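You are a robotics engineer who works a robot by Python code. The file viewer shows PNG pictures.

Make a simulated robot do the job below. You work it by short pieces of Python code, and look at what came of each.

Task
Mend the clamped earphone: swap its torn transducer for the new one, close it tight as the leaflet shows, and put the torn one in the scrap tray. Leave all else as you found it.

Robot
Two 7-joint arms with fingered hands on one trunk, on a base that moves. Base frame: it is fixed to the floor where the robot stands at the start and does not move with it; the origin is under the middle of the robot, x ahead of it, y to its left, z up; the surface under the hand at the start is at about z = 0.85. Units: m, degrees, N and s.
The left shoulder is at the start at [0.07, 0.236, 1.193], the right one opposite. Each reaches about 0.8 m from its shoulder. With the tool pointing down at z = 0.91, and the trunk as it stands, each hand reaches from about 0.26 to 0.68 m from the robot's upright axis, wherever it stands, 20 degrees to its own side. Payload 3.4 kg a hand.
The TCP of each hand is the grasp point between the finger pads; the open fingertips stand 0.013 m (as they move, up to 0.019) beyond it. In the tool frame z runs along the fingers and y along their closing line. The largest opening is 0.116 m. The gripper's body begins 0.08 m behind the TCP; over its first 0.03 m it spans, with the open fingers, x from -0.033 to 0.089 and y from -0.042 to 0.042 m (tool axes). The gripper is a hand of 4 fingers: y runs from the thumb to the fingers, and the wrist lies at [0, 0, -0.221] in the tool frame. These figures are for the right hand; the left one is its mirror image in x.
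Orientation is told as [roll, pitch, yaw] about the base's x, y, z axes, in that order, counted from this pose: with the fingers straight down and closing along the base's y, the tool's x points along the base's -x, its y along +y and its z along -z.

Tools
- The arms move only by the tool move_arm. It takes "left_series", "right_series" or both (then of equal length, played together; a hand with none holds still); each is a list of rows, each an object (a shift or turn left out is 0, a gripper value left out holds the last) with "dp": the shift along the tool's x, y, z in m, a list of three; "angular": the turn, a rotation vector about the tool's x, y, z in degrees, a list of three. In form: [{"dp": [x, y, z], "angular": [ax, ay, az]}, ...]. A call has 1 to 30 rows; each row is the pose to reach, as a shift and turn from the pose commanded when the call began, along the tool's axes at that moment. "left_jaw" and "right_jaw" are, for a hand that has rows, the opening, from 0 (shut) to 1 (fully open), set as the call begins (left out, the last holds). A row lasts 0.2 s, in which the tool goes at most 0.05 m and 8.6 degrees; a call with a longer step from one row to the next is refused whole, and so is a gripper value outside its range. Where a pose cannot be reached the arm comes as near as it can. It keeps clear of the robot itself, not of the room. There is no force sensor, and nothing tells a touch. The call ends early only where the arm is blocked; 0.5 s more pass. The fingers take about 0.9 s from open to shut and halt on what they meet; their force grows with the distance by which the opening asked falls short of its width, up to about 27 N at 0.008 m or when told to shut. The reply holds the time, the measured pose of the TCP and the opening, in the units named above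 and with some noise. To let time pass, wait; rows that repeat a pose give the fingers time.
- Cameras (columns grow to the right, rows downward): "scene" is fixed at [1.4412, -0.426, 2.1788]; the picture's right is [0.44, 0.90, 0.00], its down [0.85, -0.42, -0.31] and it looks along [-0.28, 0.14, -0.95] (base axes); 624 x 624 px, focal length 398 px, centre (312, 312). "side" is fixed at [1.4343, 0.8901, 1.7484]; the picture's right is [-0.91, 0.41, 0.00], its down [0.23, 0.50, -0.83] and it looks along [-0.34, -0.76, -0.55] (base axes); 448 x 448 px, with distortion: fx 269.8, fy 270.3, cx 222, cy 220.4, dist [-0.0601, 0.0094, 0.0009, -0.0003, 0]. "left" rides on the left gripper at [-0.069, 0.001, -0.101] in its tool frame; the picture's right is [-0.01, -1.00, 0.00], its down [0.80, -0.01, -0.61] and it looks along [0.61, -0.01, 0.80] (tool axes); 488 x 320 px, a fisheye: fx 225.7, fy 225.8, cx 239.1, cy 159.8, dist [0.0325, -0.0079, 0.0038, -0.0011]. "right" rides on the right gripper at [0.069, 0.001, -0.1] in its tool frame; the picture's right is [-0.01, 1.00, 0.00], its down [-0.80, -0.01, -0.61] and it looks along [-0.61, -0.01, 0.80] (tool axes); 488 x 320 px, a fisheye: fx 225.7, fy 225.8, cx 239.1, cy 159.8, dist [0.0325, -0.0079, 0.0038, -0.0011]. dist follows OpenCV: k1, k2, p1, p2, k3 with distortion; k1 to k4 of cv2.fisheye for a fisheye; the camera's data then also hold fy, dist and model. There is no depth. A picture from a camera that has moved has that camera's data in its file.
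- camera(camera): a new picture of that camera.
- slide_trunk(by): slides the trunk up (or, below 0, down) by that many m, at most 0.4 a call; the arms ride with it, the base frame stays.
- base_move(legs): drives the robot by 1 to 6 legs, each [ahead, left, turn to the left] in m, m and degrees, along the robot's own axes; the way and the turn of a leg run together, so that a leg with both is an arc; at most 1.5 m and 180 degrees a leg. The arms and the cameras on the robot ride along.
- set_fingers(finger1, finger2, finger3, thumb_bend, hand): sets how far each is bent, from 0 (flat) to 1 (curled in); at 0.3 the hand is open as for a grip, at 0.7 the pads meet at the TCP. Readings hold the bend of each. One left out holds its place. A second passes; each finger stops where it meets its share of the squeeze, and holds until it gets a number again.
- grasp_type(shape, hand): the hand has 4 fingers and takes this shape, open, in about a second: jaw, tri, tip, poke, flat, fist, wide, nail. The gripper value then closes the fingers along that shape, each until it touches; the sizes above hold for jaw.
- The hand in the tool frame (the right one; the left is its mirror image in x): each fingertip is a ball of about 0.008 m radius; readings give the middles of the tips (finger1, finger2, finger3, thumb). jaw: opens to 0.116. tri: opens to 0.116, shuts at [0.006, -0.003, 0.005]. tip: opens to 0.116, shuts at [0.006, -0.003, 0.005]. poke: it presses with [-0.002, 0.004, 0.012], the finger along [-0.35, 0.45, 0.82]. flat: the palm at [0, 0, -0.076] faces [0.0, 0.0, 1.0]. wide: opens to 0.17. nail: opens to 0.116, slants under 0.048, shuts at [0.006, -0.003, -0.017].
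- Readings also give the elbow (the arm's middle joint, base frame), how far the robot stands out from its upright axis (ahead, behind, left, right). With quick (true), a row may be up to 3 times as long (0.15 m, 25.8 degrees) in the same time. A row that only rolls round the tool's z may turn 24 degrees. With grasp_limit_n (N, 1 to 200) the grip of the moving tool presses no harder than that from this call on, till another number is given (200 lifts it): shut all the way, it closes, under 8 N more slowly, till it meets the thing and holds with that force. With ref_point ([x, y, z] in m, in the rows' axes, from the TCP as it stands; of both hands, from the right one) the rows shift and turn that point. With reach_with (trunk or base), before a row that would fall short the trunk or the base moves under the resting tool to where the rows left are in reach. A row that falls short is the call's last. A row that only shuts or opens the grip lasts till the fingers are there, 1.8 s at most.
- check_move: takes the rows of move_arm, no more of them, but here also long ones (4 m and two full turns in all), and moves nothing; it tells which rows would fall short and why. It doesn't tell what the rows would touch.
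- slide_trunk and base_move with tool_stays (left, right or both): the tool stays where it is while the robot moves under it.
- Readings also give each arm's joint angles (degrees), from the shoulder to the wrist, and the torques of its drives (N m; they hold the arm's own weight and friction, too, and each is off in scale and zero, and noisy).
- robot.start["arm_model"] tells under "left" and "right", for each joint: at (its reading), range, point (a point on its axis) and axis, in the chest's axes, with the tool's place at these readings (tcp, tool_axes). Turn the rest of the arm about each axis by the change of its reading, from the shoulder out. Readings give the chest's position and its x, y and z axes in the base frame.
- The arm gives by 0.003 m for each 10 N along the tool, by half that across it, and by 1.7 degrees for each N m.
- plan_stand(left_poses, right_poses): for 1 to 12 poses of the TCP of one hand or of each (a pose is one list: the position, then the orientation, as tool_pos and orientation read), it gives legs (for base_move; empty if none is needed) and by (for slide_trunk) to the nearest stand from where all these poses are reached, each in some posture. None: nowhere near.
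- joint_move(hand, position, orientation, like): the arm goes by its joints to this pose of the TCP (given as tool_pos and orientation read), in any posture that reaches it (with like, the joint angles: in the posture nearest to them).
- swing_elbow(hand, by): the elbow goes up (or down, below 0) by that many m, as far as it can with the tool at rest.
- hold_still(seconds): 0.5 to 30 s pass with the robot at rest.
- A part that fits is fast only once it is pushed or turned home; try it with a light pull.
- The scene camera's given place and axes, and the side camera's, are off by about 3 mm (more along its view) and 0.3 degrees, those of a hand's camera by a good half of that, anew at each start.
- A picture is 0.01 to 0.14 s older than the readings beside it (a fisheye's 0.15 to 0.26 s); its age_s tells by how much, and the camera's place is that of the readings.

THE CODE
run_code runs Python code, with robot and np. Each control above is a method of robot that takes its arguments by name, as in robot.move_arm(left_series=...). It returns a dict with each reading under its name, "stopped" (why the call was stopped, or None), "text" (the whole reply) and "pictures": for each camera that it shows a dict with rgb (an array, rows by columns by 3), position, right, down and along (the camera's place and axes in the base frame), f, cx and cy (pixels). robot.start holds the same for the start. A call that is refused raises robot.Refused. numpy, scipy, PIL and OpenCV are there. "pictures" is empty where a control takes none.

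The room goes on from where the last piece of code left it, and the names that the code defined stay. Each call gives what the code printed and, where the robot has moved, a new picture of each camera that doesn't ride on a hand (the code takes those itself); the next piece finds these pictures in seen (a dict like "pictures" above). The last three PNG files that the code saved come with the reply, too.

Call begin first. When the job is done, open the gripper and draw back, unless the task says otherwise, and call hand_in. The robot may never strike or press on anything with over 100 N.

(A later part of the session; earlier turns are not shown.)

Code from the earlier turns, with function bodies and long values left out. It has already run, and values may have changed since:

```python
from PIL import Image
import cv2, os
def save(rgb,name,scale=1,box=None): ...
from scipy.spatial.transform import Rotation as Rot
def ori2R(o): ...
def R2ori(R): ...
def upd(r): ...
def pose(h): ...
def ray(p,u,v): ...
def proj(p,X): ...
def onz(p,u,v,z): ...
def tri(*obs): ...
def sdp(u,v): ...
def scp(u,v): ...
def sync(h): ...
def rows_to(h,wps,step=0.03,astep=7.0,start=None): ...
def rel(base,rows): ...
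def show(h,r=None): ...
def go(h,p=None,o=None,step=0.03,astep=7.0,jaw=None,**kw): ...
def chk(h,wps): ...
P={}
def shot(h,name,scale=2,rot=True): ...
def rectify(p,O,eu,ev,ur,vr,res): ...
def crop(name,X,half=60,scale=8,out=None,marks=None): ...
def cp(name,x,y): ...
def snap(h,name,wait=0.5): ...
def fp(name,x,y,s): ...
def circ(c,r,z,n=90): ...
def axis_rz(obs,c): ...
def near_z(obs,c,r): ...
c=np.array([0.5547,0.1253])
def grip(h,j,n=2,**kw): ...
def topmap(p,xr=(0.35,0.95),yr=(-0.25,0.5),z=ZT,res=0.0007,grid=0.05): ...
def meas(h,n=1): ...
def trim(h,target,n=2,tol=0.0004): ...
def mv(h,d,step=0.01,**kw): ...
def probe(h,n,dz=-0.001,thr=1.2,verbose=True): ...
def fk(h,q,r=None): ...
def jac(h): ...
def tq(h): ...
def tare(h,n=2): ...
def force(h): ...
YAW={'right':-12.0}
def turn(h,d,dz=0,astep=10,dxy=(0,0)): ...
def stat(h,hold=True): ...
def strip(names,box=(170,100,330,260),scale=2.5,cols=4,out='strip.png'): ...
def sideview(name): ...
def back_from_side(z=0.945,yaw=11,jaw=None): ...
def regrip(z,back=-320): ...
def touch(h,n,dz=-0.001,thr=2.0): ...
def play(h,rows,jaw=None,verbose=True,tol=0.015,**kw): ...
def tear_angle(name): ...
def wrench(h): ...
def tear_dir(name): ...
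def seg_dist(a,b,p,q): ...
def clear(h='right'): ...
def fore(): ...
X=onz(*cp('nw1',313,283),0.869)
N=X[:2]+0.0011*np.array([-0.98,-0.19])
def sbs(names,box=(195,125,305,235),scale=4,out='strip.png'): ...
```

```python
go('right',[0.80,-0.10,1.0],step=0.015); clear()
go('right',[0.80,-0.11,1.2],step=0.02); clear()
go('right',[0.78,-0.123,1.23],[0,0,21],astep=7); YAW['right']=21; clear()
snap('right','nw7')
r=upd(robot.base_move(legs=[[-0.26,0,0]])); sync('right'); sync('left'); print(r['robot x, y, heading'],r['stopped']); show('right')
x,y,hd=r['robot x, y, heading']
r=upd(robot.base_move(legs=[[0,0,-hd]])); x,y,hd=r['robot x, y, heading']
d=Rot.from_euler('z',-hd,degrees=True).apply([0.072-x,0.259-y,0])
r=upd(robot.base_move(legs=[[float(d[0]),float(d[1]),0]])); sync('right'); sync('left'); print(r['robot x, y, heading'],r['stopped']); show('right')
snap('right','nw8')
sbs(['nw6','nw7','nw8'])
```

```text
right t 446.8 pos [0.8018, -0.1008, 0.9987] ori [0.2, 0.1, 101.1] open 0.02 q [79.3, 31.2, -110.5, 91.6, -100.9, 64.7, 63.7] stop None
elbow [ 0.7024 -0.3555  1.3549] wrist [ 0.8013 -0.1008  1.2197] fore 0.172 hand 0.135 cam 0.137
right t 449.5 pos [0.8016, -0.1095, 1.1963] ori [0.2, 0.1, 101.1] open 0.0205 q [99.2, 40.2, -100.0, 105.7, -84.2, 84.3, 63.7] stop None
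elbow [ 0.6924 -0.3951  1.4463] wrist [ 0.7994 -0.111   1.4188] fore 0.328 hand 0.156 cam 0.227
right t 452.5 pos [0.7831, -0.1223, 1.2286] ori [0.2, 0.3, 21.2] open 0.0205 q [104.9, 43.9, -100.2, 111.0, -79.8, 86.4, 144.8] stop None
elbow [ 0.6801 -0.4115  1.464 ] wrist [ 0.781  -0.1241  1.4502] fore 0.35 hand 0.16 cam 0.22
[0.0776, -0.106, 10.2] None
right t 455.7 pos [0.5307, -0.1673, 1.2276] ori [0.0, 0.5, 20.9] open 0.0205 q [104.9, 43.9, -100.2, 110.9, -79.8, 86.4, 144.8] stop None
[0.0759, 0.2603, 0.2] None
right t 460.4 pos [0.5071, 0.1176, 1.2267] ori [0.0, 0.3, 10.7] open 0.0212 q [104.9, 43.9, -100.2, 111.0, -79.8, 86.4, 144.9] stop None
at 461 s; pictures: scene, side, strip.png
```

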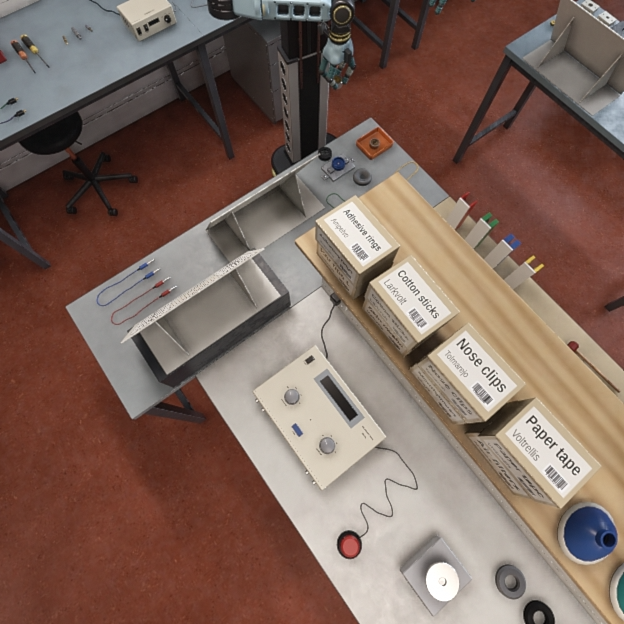

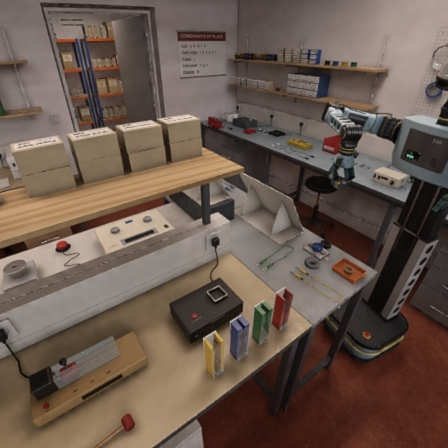

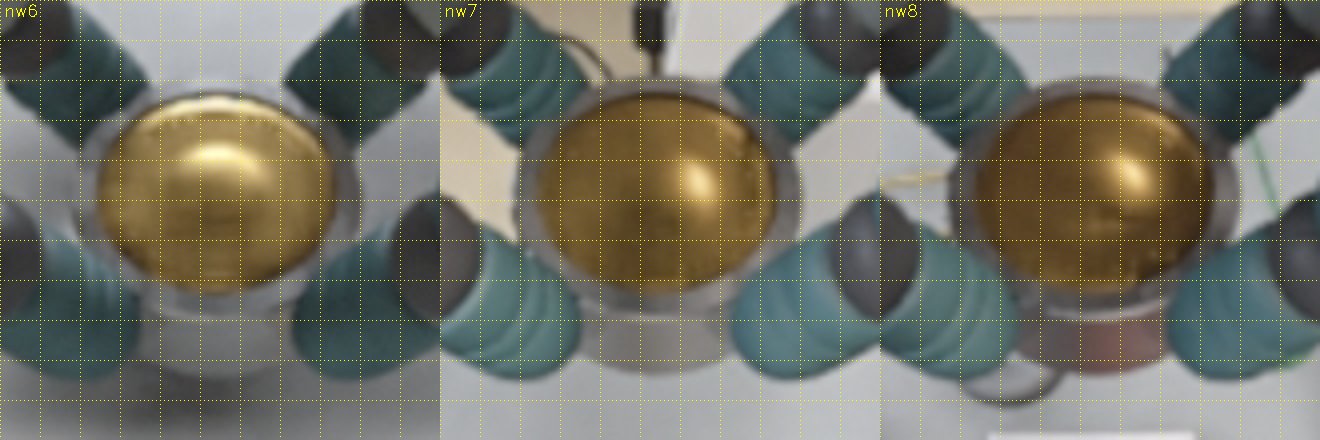

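```python
r=upd(robot.slide_trunk(by=-0.2)); sync('right'); sync('left'); show('right')
go('right',[0.53,0.12,0.98],[0,0,11],step=0.02); YAW['right']=11
go('right',[0.555,0.125,0.945],step=0.012)
snap('right','i0')
go('right',[0.555,0.125,0.9333],step=0.005)
snap('right','i1'); show('right')
sbs(['l6','i1'],box=(160,115,340,295),scale=4)
```

```text
right t 464.0 pos [0.5072, 0.1164, 1.0279] ori [0.1, 0.3, 10.7] open 0.0202 q [104.1, 43.9, -99.7, 110.9, -80.3, 86.6, 144.8] stop None
right t 465.2 pos [0.5296, 0.119, 0.9795] ori [0.1, 0.1, 11.2] open 0.0202 q [98.6, 40.8, -102.5, 105.3, -85.5, 81.5, 142.0] stop None
right t 466.6 pos [0.5554, 0.1244, 0.9452] ori [0.1, 0.0, 11.2] open 0.0202 q [94.4, 36.7, -103.9, 97.4, -88.0, 78.2, 138.7] stop None
right t 468.1 pos [0.555, 0.1237, 0.9328] ori [0.2, -0.1, 11.2] open 0.0202 q [93.3, 36.4, -104.4, 97.3, -89.0, 77.1, 139.1] stop None
right t 468.6 pos [0.5549, 0.1237, 0.9326] ori [0.1, -0.1, 11.2] open 0.0202 q [93.3, 36.4, -104.4, 97.3, -89.0, 77.0, 139.1] stop None
at 469 s; pictures: scene, side, strip.png
```

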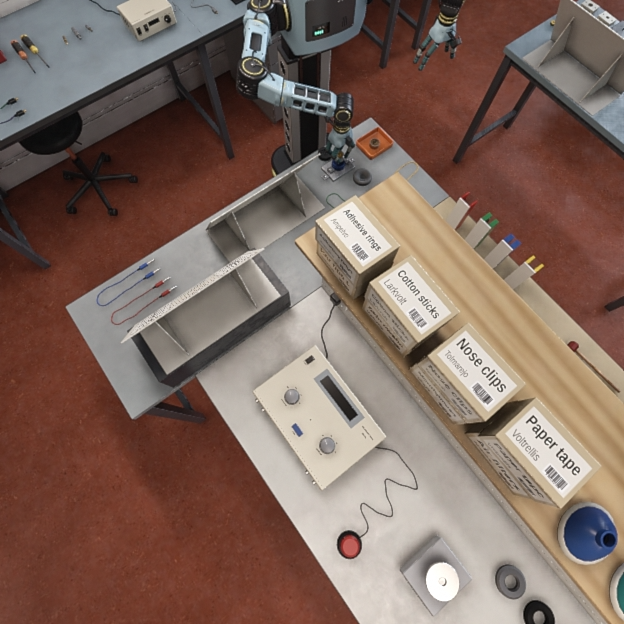

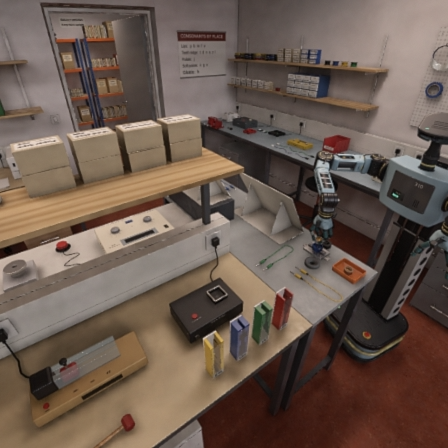

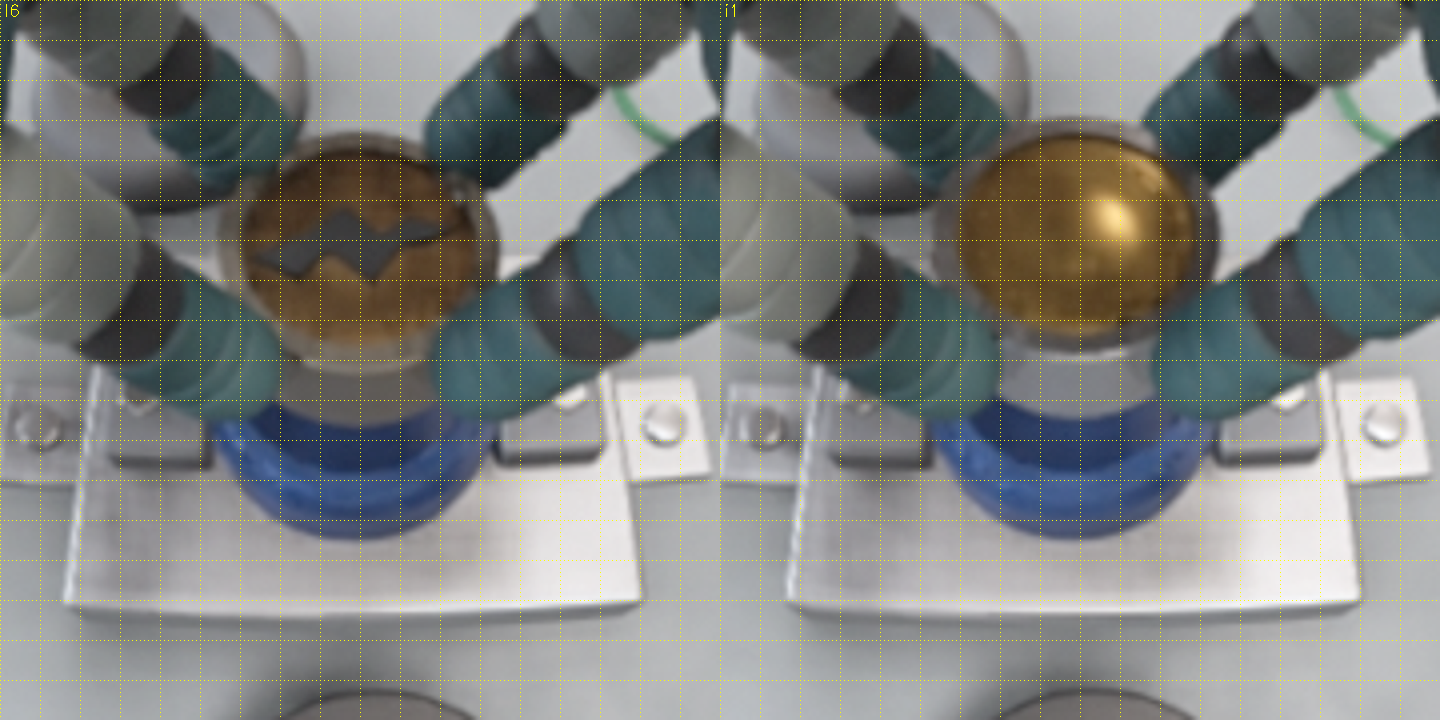

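```python
go('right',[0.555,0.1253,0.920],step=0.004); tare('right'); snap('right','i2',0)
names=['l3','i2']
for i in range(9):
    mv('right',[0,0,-0.0015],verbose=False); f,t=stat('right'); snap('right','j%d'%i,0); names.append('j%d'%i)
    if f[2]<-2.0 or pose('right')[0][2]<0.9075: break
strip(names,box=(185,115,315,255),cols=4,scale=2.7)
```

```text
right t 469.8 pos [0.5547, 0.1231, 0.9221] ori [0.1, -0.1, 11.2] open 0.0202 q [92.0, 36.1, -105.1, 96.9, -90.1, 75.8, 139.2] stop None
yaw 11 cmd [0.555  0.1253 0.9185] pos [0.5544, 0.1249, 0.9187] [0.1, -0.1, 11.2] F [-0.  -0.1  0.2] Tz -0.0 tq7 -0.01 q7 139.1 open 0.0191
yaw 11 cmd [0.555  0.1253 0.917 ] pos [0.5539, 0.1245, 0.917] [0.1, -0.1, 11.2] F [ 0.1 -0.   0.3] Tz 0.0 tq7 -0.02 q7 139.1 open 0.0199
yaw 11 cmd [0.555  0.1253 0.9155] pos [0.5545, 0.1241, 0.9141] [0.1, -0.1, 11.2] F [-0.1  0.   0.2] Tz -0.0 tq7 -0.01 q7 139.1 open 0.0199
yaw 11 cmd [0.555  0.1253 0.914 ] pos [0.5564, 0.1246, 0.9141] [0.1, -0.1, 11.2] F [ 0.  -0.1  0.1] Tz -0.01 tq7 -0.01 q7 139.0 open 0.0199
yaw 11 cmd [0.555  0.1253 0.9125] pos [0.556, 0.1251, 0.9126] [0.1, -0.1, 11.2] F [-0.1 -0.  -0. ] Tz -0.0 tq7 -0.01 q7 139.0 open 0.0199
yaw 11 cmd [0.555  0.1253 0.911 ] pos [0.5551, 0.1258, 0.9108] [0.1, -0.1, 11.2] F [ 0.8 -0.2 -0.2] Tz 0.01 tq7 -0.02 q7 138.9 open 0.0199
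yaw 11 cmd [0.555  0.1253 0.9095] pos [0.5549, 0.1257, 0.9097] [0.1, -0.1, 11.2] F [-0.1  0.1 -0.1] Tz 0.02 tq7 -0.03 q7 139.1 open 0.0199
yaw 11 cmd [0.555  0.1253 0.908 ] pos [0.5552, 0.1265, 0.9083] [0.1, -0.1, 11.2] F [ 0.1 -0.   0.1] Tz 0.01 tq7 -0.03 q7 139.1 open 0.0199
yaw 11 cmd [0.555  0.1253 0.9065] pos [0.555, 0.1247, 0.9066] [0.1, -0.1, 11.2] F [-0.2 -0.3 -1.2] Tz 0.01 tq7 -0.02 q7 139.1 open 0.0199
at 481 s; pictures: scene, side, strip.png
```

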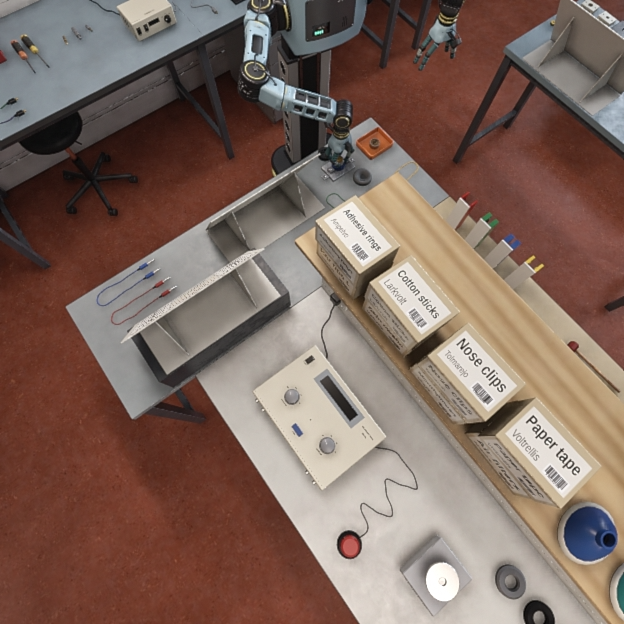

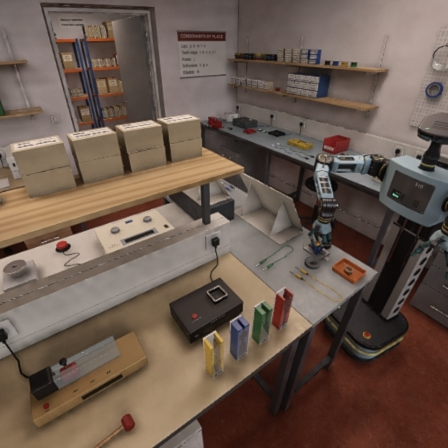

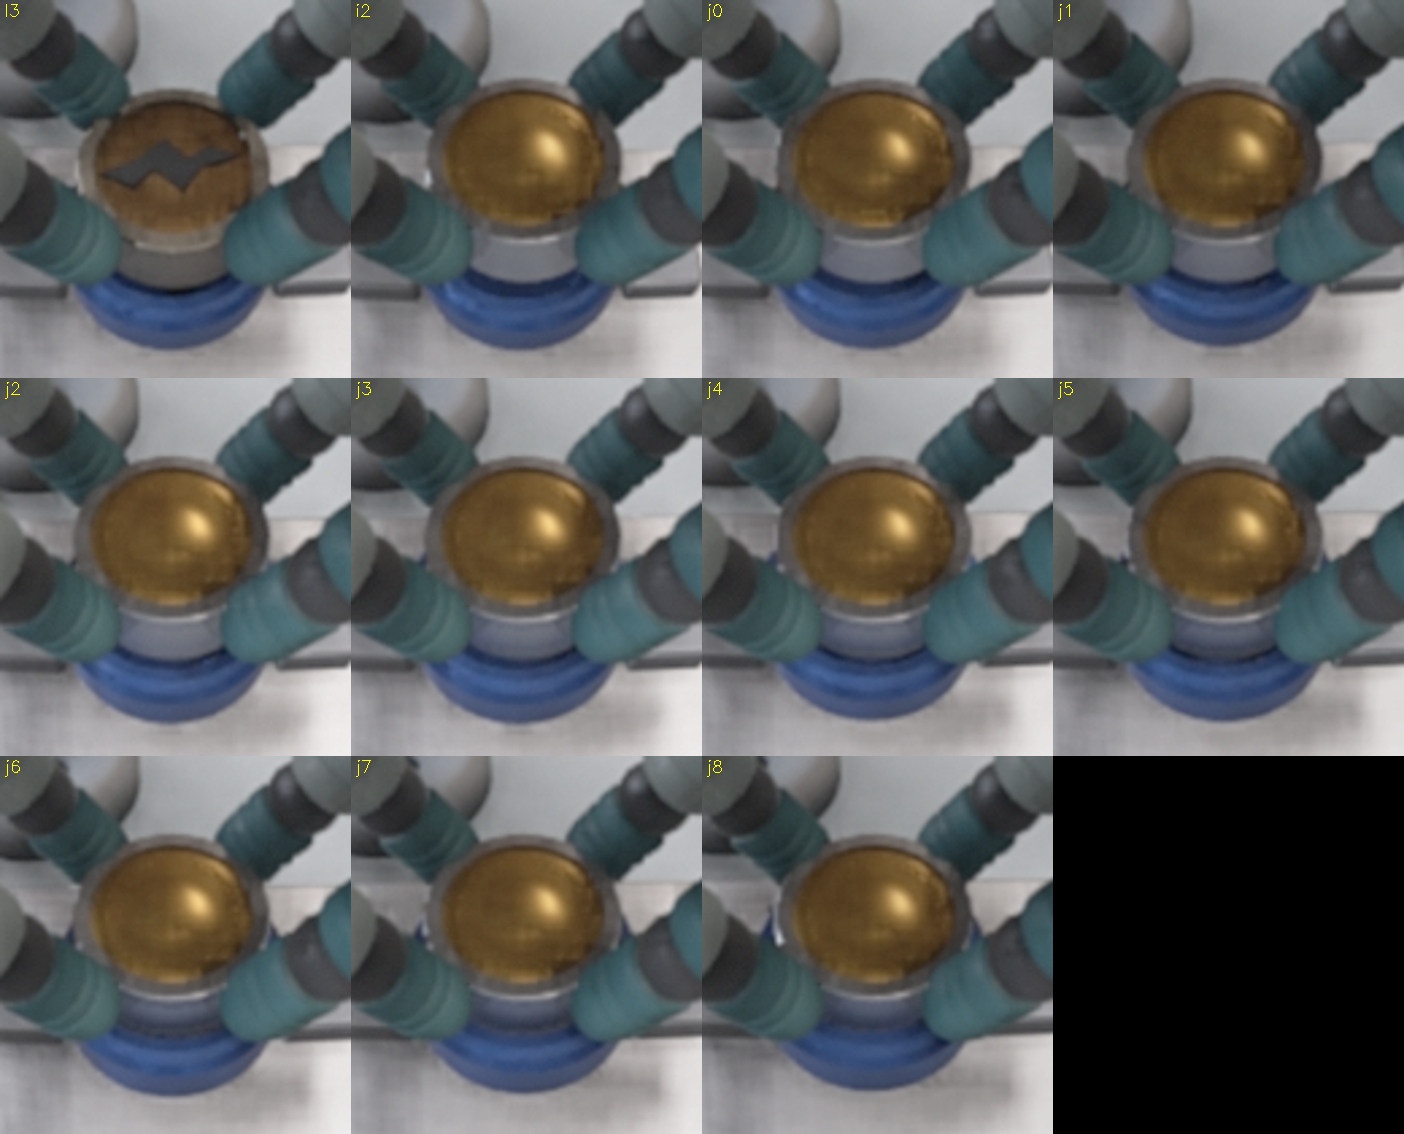

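```python
mv('right',[0,0,0.0005],verbose=False)
grip('right',0.42,n=3)
go('right',[0.555,0.125,0.9045],step=0.003); snap('right','j9'); show('right')
go('right',[0.555,0.125,0.95],step=0.012)
go('right',[0.51,0.114,0.95],[0,-15,11],jaw=1.0)
go('right',[0.515,0.115,0.912],[0,-33,11]); snap('right','j10')
sbs(['d5','j9'],scale=5)
mk=[(circ(c,0.0198,0.9015),(255,0,0)),(circ(c,0.027,0.886),(255,255,0))]
a=crop('d1',[c[0],c[1],0.888],50,7,marks=mk); b=crop('j10',[c[0],c[1],0.888],50,7,marks=mk); save(np.hstack([a,b]),'cmp.png')
sbs(['d5','j9'],scale=5)
```

```text
jaw 0.42 open 0.0486 bend [0.53, 0.53, 0.53, 0.53] tips [[0.0185, 0.0332, 0.0051], [-0.0197, 0.0332, 0.0049], [-0.019, -0.0319, 0.0051], [0.0177, -0.0318, 0.005]] pos [0.5547, 0.1248, 0.9071] [0.1, -0.1, 11.2] None
right t 483.9 pos [0.5553, 0.1248, 0.9048] ori [0.1, -0.1, 11.2] open 0.0486 q [90.3, 35.5, -105.8, 95.7, -91.5, 74.2, 139.0] stop None
right t 484.4 pos [0.5551, 0.125, 0.9044] ori [0.1, -0.1, 11.2] open 0.0486 q [90.2, 35.4, -105.8, 95.7, -91.5, 74.1, 139.0] stop None
right t 485.8 pos [0.5548, 0.1263, 0.9486] ori [0.2, -0.1, 11.2] open 0.0486 q [94.9, 36.6, -103.6, 97.8, -87.6, 78.6, 139.1] stop None
right t 486.9 pos [0.5103, 0.1143, 0.9482] ori [0.1, -15.1, 11.0] open 0.1149 q [98.2, 50.0, -109.2, 124.1, -107.1, 69.7, 156.5] stop None
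right t 488.2 pos [0.5136, 0.114, 0.9115] ori [0.1, -33.2, 10.7] open 0.1149 q [87.6, 55.3, -112.8, 133.2, -143.2, 64.9, 172.7] stop None
at 489 s; pictures: scene, side, j10_c.png, cmp.png, strip.png
```

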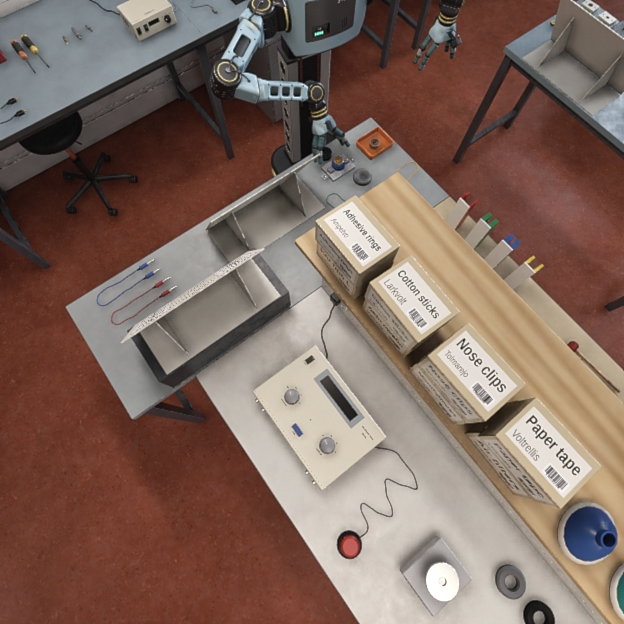

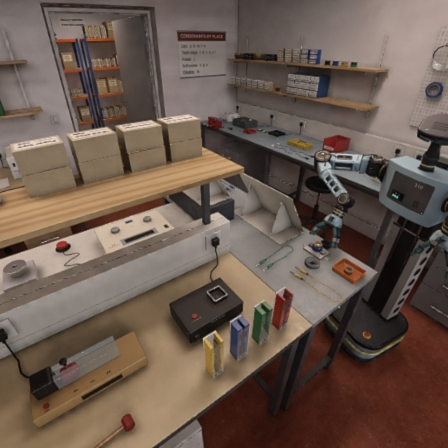

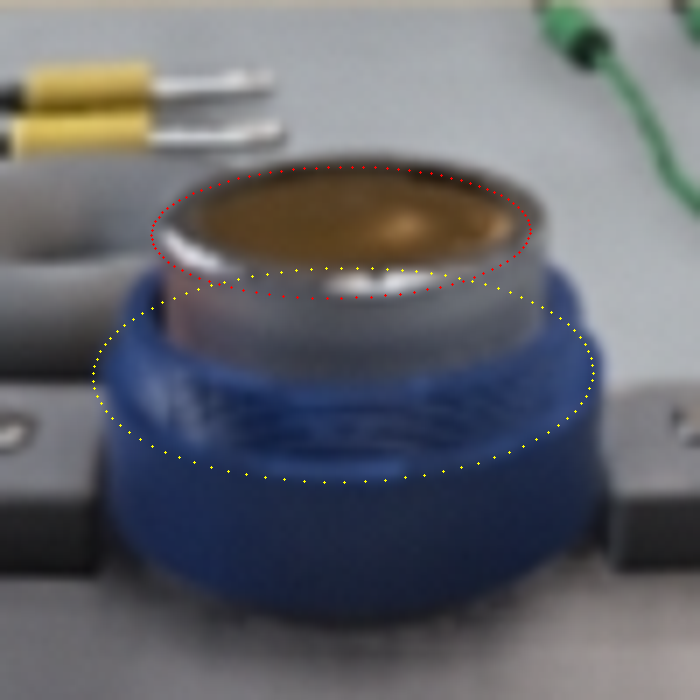

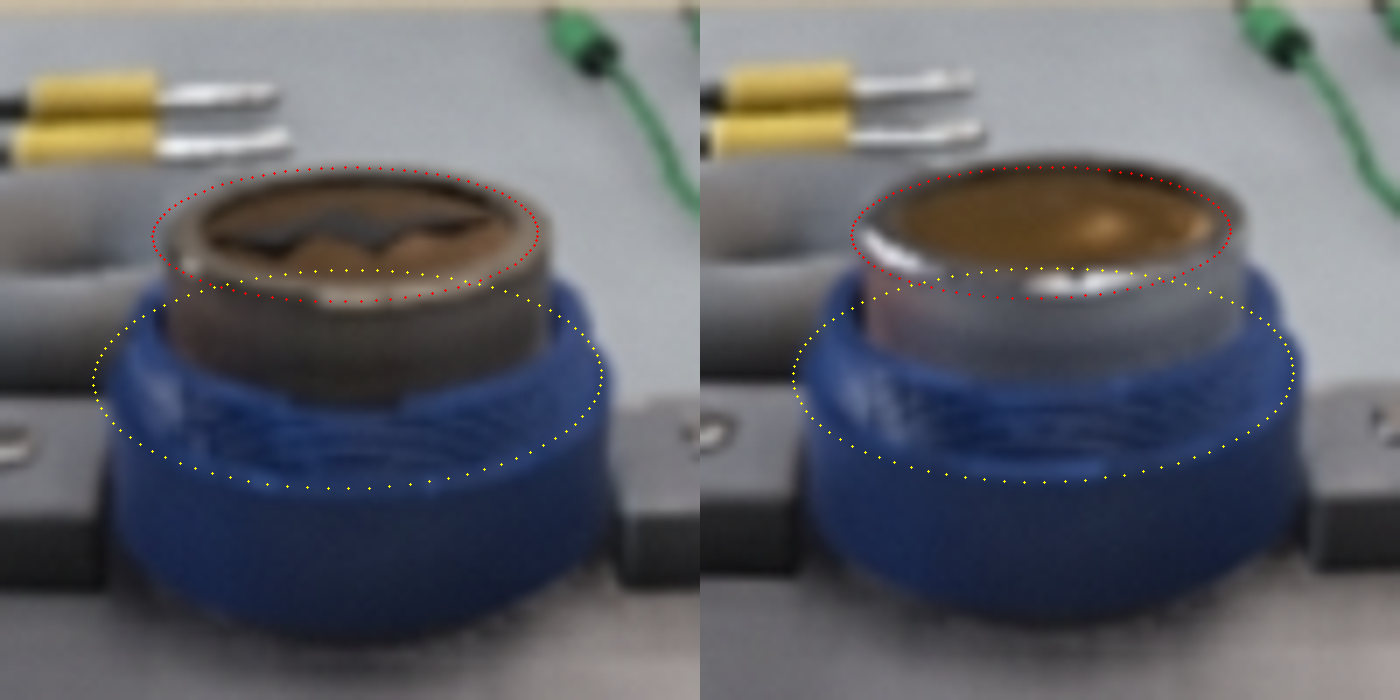

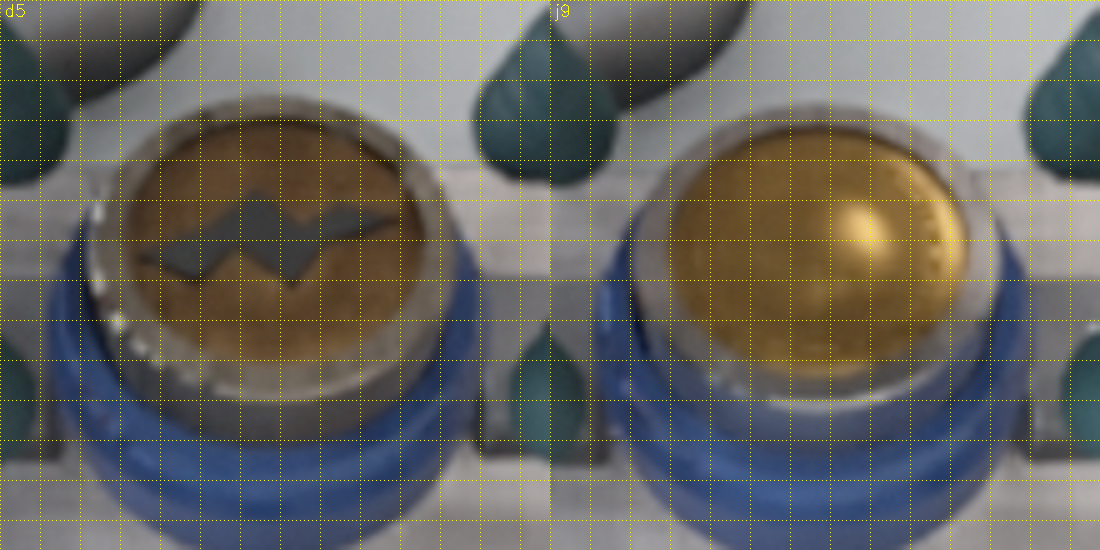

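```python
go('right',[0.50,0.112,0.95],[0,-15,11])
go('right',[0.476,0.107,0.93],[0,0,11],jaw=0.62); YAW['right']=11
go('right',[0.476,0.107,0.895],step=0.012)
snap('right','cp0'); show('right')
K=np.array([0.476,0.107])
crop('cp0',[K[0],K[1],0.865],60,7,marks=[(circ(K,0.028,0.869),(255,0,0)),(np.array([[K[0],K[1],0.869]]),(0,255,0))]);
```

```text
right t 489.8 pos [0.4984, 0.1114, 0.9514] ori [-0.1, -15.3, 10.7] open 0.1149 q [95.6, 52.3, -105.3, 127.0, -108.3, 72.9, 157.2] stop None
right t 491.1 pos [0.4739, 0.1063, 0.9289] ori [-0.1, 0.1, 11.0] open 0.0722 q [93.6, 47.5, -105.8, 118.4, -94.2, 77.4, 149.8] stop None
right t 492.3 pos [0.4767, 0.1053, 0.8975] ori [-0.1, 0.1, 11.0] open 0.0723 q [89.8, 46.6, -107.9, 116.4, -98.5, 74.0, 149.8] stop None
right t 492.8 pos [0.4766, 0.1052, 0.8973] ori [-0.1, 0.1, 11.0] open 0.0723 q [89.8, 46.6, -107.9, 116.4, -98.5, 74.0, 149.8] stop None
at 493 s; pictures: scene, side, cp0_c.png
```

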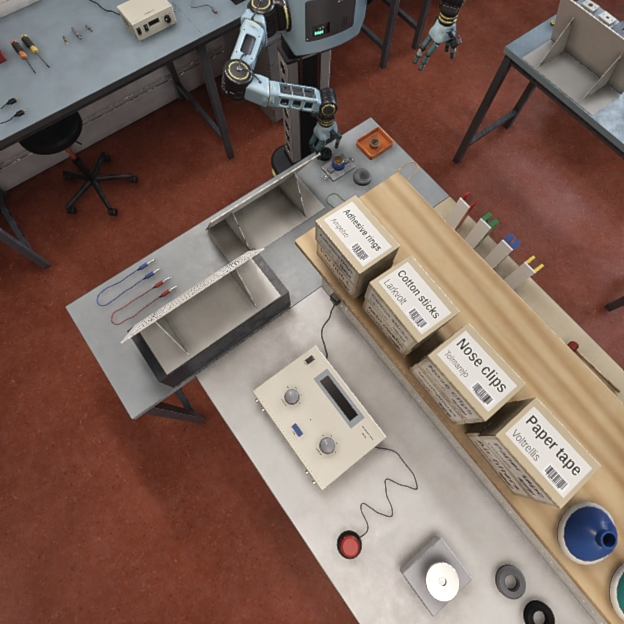

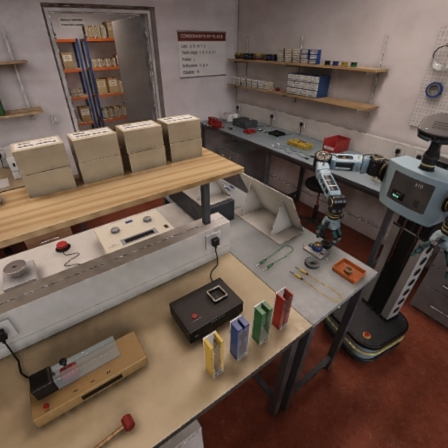

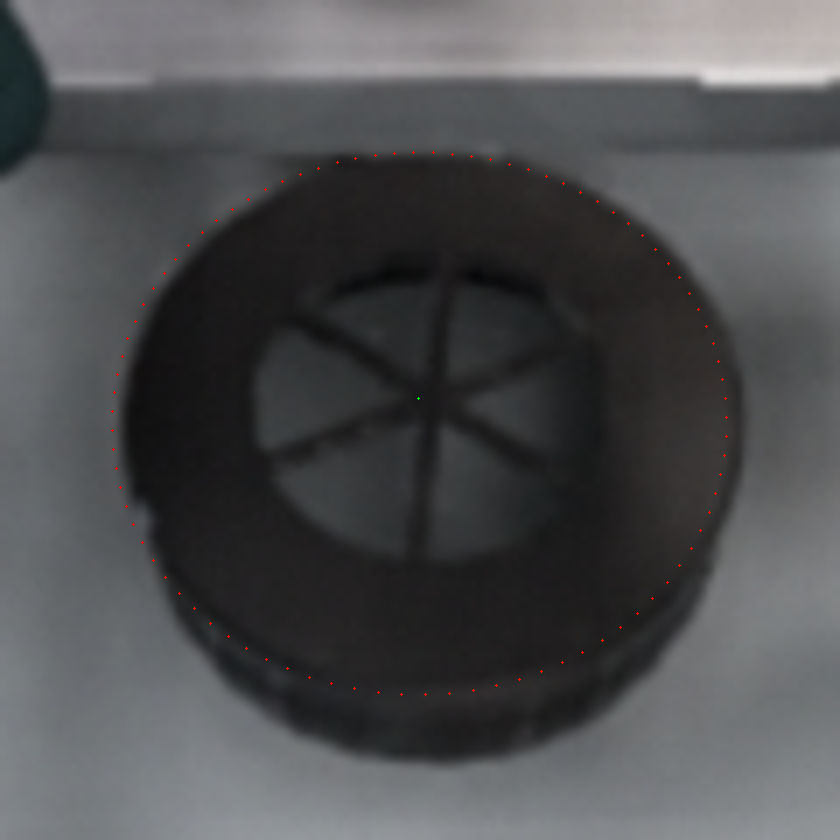

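```python
go('right',[0.476,0.1072,0.870],step=0.008); tare('right')
go('right',[0.476,0.1072,0.8655],step=0.003); stat('right'); snap('right','cp1',0)
grip('right',0.0,n=3,grasp_limit_n=7); stat('right')
grip('right',0.0,n=2,grasp_limit_n=200); stat('right'); snap('right','cp2',0); CAPZ=pose('right')[0][2]
go('right',[0.476,0.1072,0.95],step=0.012)
go('right',[0.555,0.1252,0.95],step=0.015)
turn('right',148,astep=15); turn('right',149,astep=15)
go('right',[0.5547,0.1250,0.928],step=0.006); snap('right','cp3'); show('right')
sbs(['c3','cp2','cp3'],box=(170,110,330,270),scale=3)
```

```text
right t 494.0 pos [0.4744, 0.105, 0.8699] ori [-0.1, 0.1, 11.0] open 0.0723 q [86.8, 45.5, -109.3, 114.5, -101.6, 71.5, 150.1] stop None
right t 495.8 pos [0.476, 0.1077, 0.8653] ori [-0.1, 0.1, 11.0] open 0.0723 q [86.3, 45.0, -109.5, 113.9, -101.9, 71.2, 150.2] stop None
yaw 11 cmd [0.476  0.1072 0.8655] pos [0.4759, 0.1079, 0.8652] [-0.1, 0.1, 11.0] F [0.  0.  0.6] Tz -0.01 tq7 -0.01 q7 150.2 open 0.0723
jaw 0.0 open 0.0404 bend [0.56, 0.55, 0.56, 0.56] tips [[0.0189, 0.0291, 0.0049], [-0.0187, 0.0284, 0.0053], [-0.0188, -0.0273, 0.0047], [0.0188, -0.0281, 0.0035]] pos [0.4759, 0.1079, 0.8651] [-0.1, 0.1, 11.0] None
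yaw 11 cmd [0.476  0.1072 0.8655] pos [0.4759, 0.1079, 0.8652] [-0.1, 0.1, 11.0] F [ 0.2  0.2 -0. ] Tz 0.0 tq7 -0.02 q7 150.2 open 0.0404
jaw 0.0 open 0.0401 bend [0.56, 0.56, 0.58, 0.56] tips [[0.0193, 0.028, 0.0041], [-0.0187, 0.0284, 0.0053], [-0.0196, -0.0255, 0.0043], [0.0191, -0.0249, 0.0033]] pos [0.4759, 0.1079, 0.8652] [-0.1, 0.1, 11.0] None
yaw 11 cmd [0.476  0.1072 0.8655] pos [0.4759, 0.1079, 0.8652] [-0.1, 0.1, 11.0] F [0.1 0.1 0.1] Tz 0.0 tq7 -0.02 q7 150.2 open 0.0401
right t 502.4 pos [0.4758, 0.1051, 0.9486] ori [-0.1, 0.0, 11.0] open 0.0401 q [95.3, 48.3, -103.9, 119.1, -91.9, 79.7, 149.3] stop None
right t 504.2 pos [0.5553, 0.1268, 0.9505] ori [-0.1, 0.1, 11.0] open 0.0401 q [93.2, 36.8, -101.3, 97.7, -88.8, 80.4, 139.4] stop None
right t 511.1 pos [0.5546, 0.1255, 0.9283] ori [0.0, 0.0, -52.3] open 0.0394 q [88.9, 36.8, -100.2, 97.1, -92.4, 79.3, -157.3] stop None
right t 511.6 pos [0.5547, 0.1255, 0.9283] ori [0.0, 0.0, -52.3] open 0.0393 q [88.9, 36.8, -100.1, 97.1, -92.4, 79.3, -157.3] stop None
at 512 s; pictures: scene, side, strip.png
```

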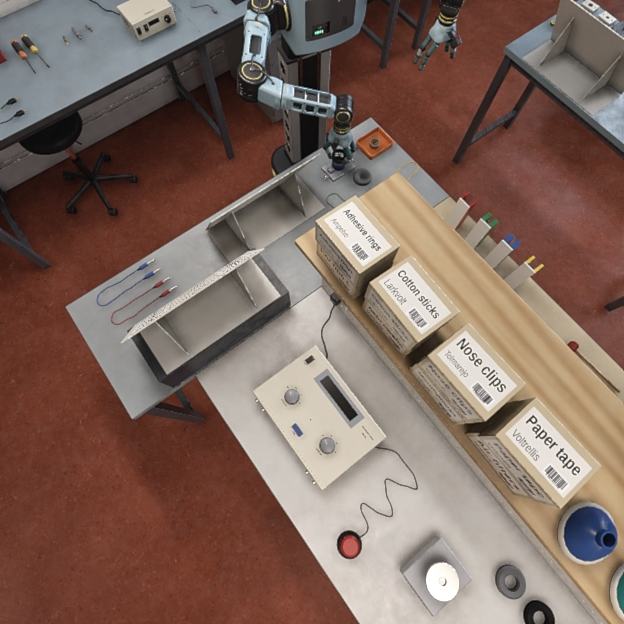

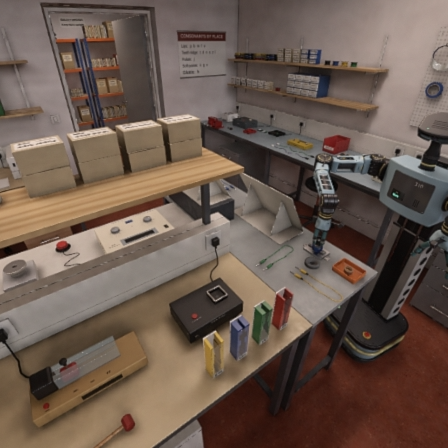

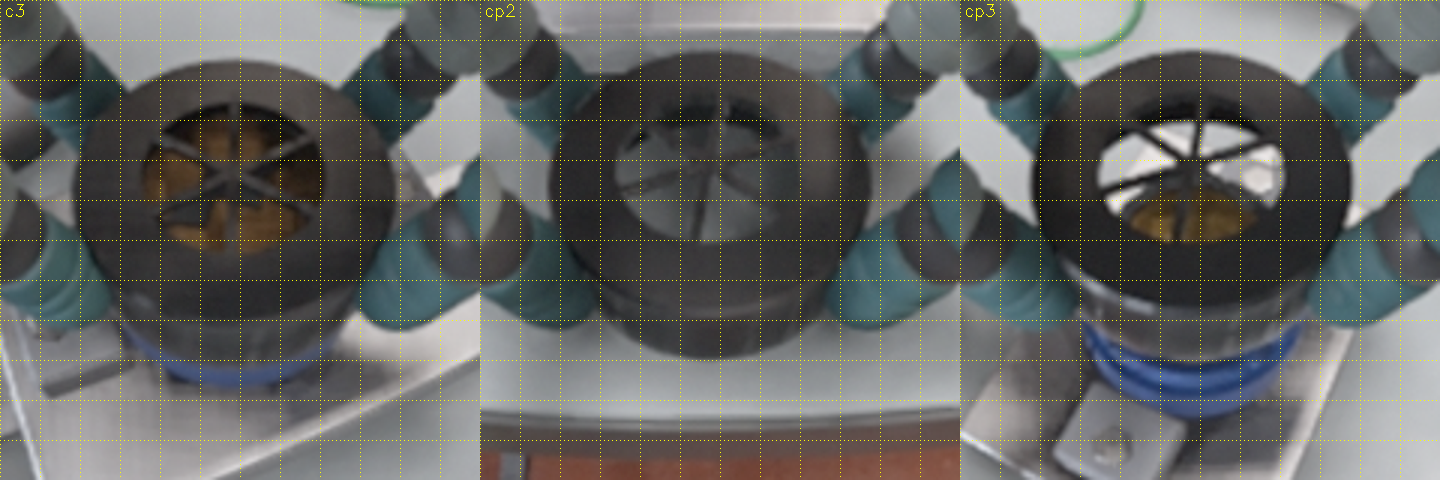

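```python
go('right',[0.5546,0.1252,0.919],step=0.004); tare('right')
names=[]
for i in range(14):
    mv('right',[0,0,-0.0015],verbose=False); f,t=stat('right')
    if f[2]<-2.5: break
snap('right','cp4',0)
sbs(['w12','cp4'],box=(170,110,330,270),scale=4)
```

```text
right t 512.9 pos [0.5549, 0.1261, 0.9185] ori [0.0, 0.0, -52.3] open 0.0393 q [88.0, 36.5, -100.6, 96.5, -93.1, 78.4, -157.5] stop None
yaw 308 cmd [0.5546 0.1252 0.9175] pos [0.5545, 0.1251, 0.9171] [0.0, 0.0, -52.3] F [ 0.  -0.1 -0.2] Tz 0.01 tq7 -0.02 q7 -157.4 open 0.0393
yaw 308 cmd [0.5546 0.1252 0.916 ] pos [0.5538, 0.1256, 0.9153] [0.0, 0.0, -52.3] F [-0.1 -0.1 -0. ] Tz -0.03 tq7 0.02 q7 -157.3 open 0.0393
yaw 308 cmd [0.5546 0.1252 0.9145] pos [0.5557, 0.1258, 0.9143] [0.0, 0.0, -52.3] F [-0.  -0.2 -0.2] Tz -0.0 tq7 -0.01 q7 -157.5 open 0.0393
yaw 308 cmd [0.5546 0.1252 0.913 ] pos [0.5556, 0.1244, 0.9117] [0.0, 0.0, -52.3] F [0. 0. 0.] Tz 0.0 tq7 -0.01 q7 -157.6 open 0.0393
yaw 308 cmd [0.5546 0.1252 0.9115] pos [0.5556, 0.1246, 0.9118] [0.0, 0.0, -52.3] F [-0.1 -0.2  0.1] Tz 0.01 tq7 -0.02 q7 -157.5 open 0.0391
yaw 308 cmd [0.5546 0.1252 0.91  ] pos [0.5534, 0.1262, 0.9098] [0.0, 0.0, -52.3] F [-0.1 -0.2  0. ] Tz 0.0 tq7 -0.01 q7 -157.6 open 0.0391
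yaw 308 cmd [0.5546 0.1252 0.9085] pos [0.5549, 0.1242, 0.9086] [0.0, 0.0, -52.3] F [-0.  -0.1 -0.2] Tz 0.01 tq7 -0.02 q7 -157.5 open 0.0391
yaw 308 cmd [0.5546 0.1252 0.907 ] pos [0.554, 0.1237, 0.9078] [0.0, 0.0, -52.3] F [-0.1 -0.2 -0.4] Tz 0.03 tq7 -0.04 q7 -157.6 open 0.0391
yaw 308 cmd [0.5546 0.1252 0.9055] pos [0.554, 0.1249, 0.9071] [0.0, 0.1, -52.3] F [-0.3  0.8 -3.8] Tz 0.0 tq7 -0.01 q7 -157.7 open 0.0391
at 527 s; pictures: scene, side, strip.png
```

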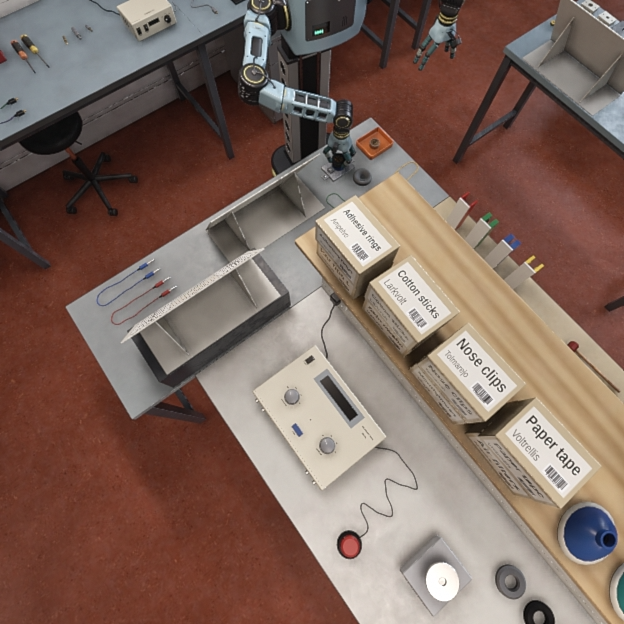

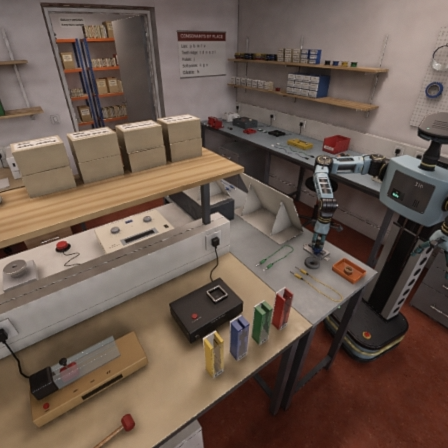

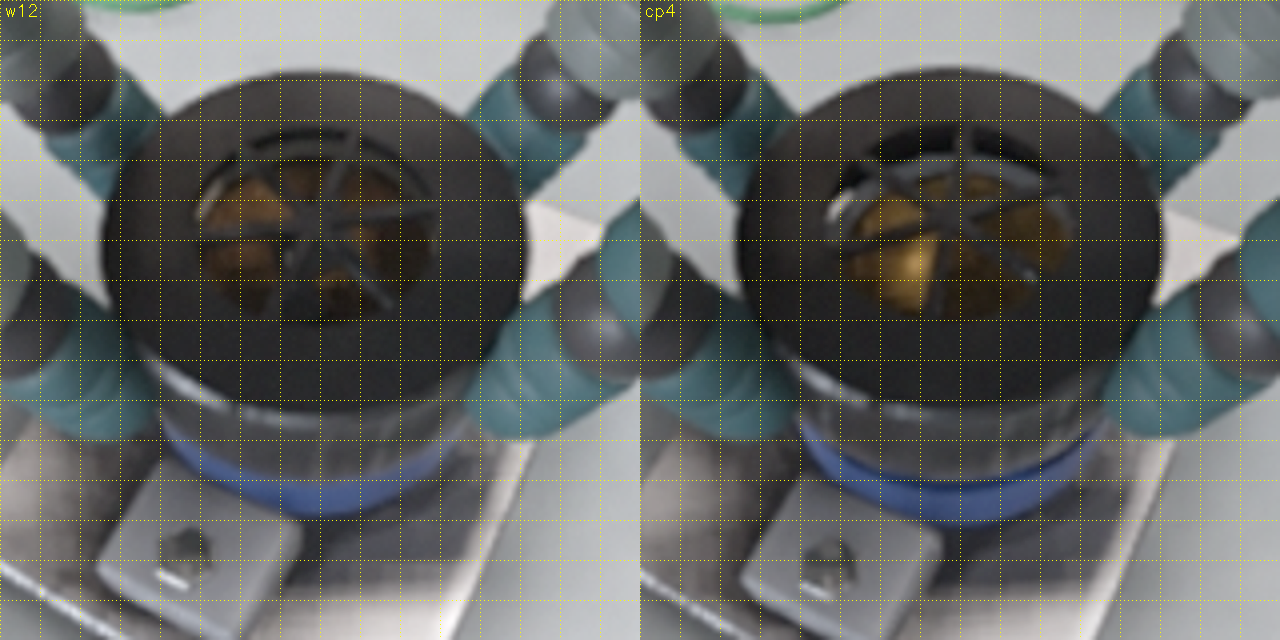

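```python
mv('right',[0,0,0.003],verbose=False)
mv('right',[-0.001,0.0002,0],verbose=False); stat('right'); snap('right','cp5',0)
for i in range(8):
    mv('right',[0,0,-0.001],verbose=False); f,t=stat('right')
    if f[2]<-3: break
snap('right','cp6',0)
sbs(['w12','cp4','cp6'],box=(170,110,330,270),scale=3)
```

```text
yaw 308 cmd [0.5536 0.1254 0.9085] pos [0.5549, 0.1255, 0.9094] [0.0, 0.0, -52.3] F [-0.1 -0.1 -0. ] Tz 0.0 tq7 -0.01 q7 -157.5 open 0.0391
yaw 308 cmd [0.5536 0.1254 0.9075] pos [0.5536, 0.1253, 0.9077] [0.0, 0.0, -52.3] F [-0.2  0.  -0.1] Tz 0.0 tq7 -0.01 q7 -157.4 open 0.0394
yaw 308 cmd [0.5536 0.1254 0.9065] pos [0.5545, 0.1257, 0.9058] [0.0, 0.0, -52.3] F [ 0.1 -0.1 -0.4] Tz -0.0 tq7 -0.01 q7 -157.2 open 0.0394
yaw 308 cmd [0.5536 0.1254 0.9055] pos [0.5525, 0.1259, 0.905] [0.0, 0.0, -52.3] F [-0.3  0.3 -0.2] Tz -0.0 tq7 -0.01 q7 -157.1 open 0.0394
yaw 308 cmd [0.5536 0.1254 0.9045] pos [0.554, 0.1264, 0.9036] [0.0, 0.0, -52.3] F [-1.9  0.9  0.8] Tz 0.01 tq7 -0.02 q7 -157.1 open 0.0396
yaw 308 cmd [0.5536 0.1254 0.9035] pos [0.554, 0.1264, 0.9034] [0.0, 0.0, -52.3] F [-1.1  1.2 -3.9] Tz -0.0 tq7 -0.01 q7 -157.2 open 0.0396
at 536 s; pictures: scene, side, strip.png
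```

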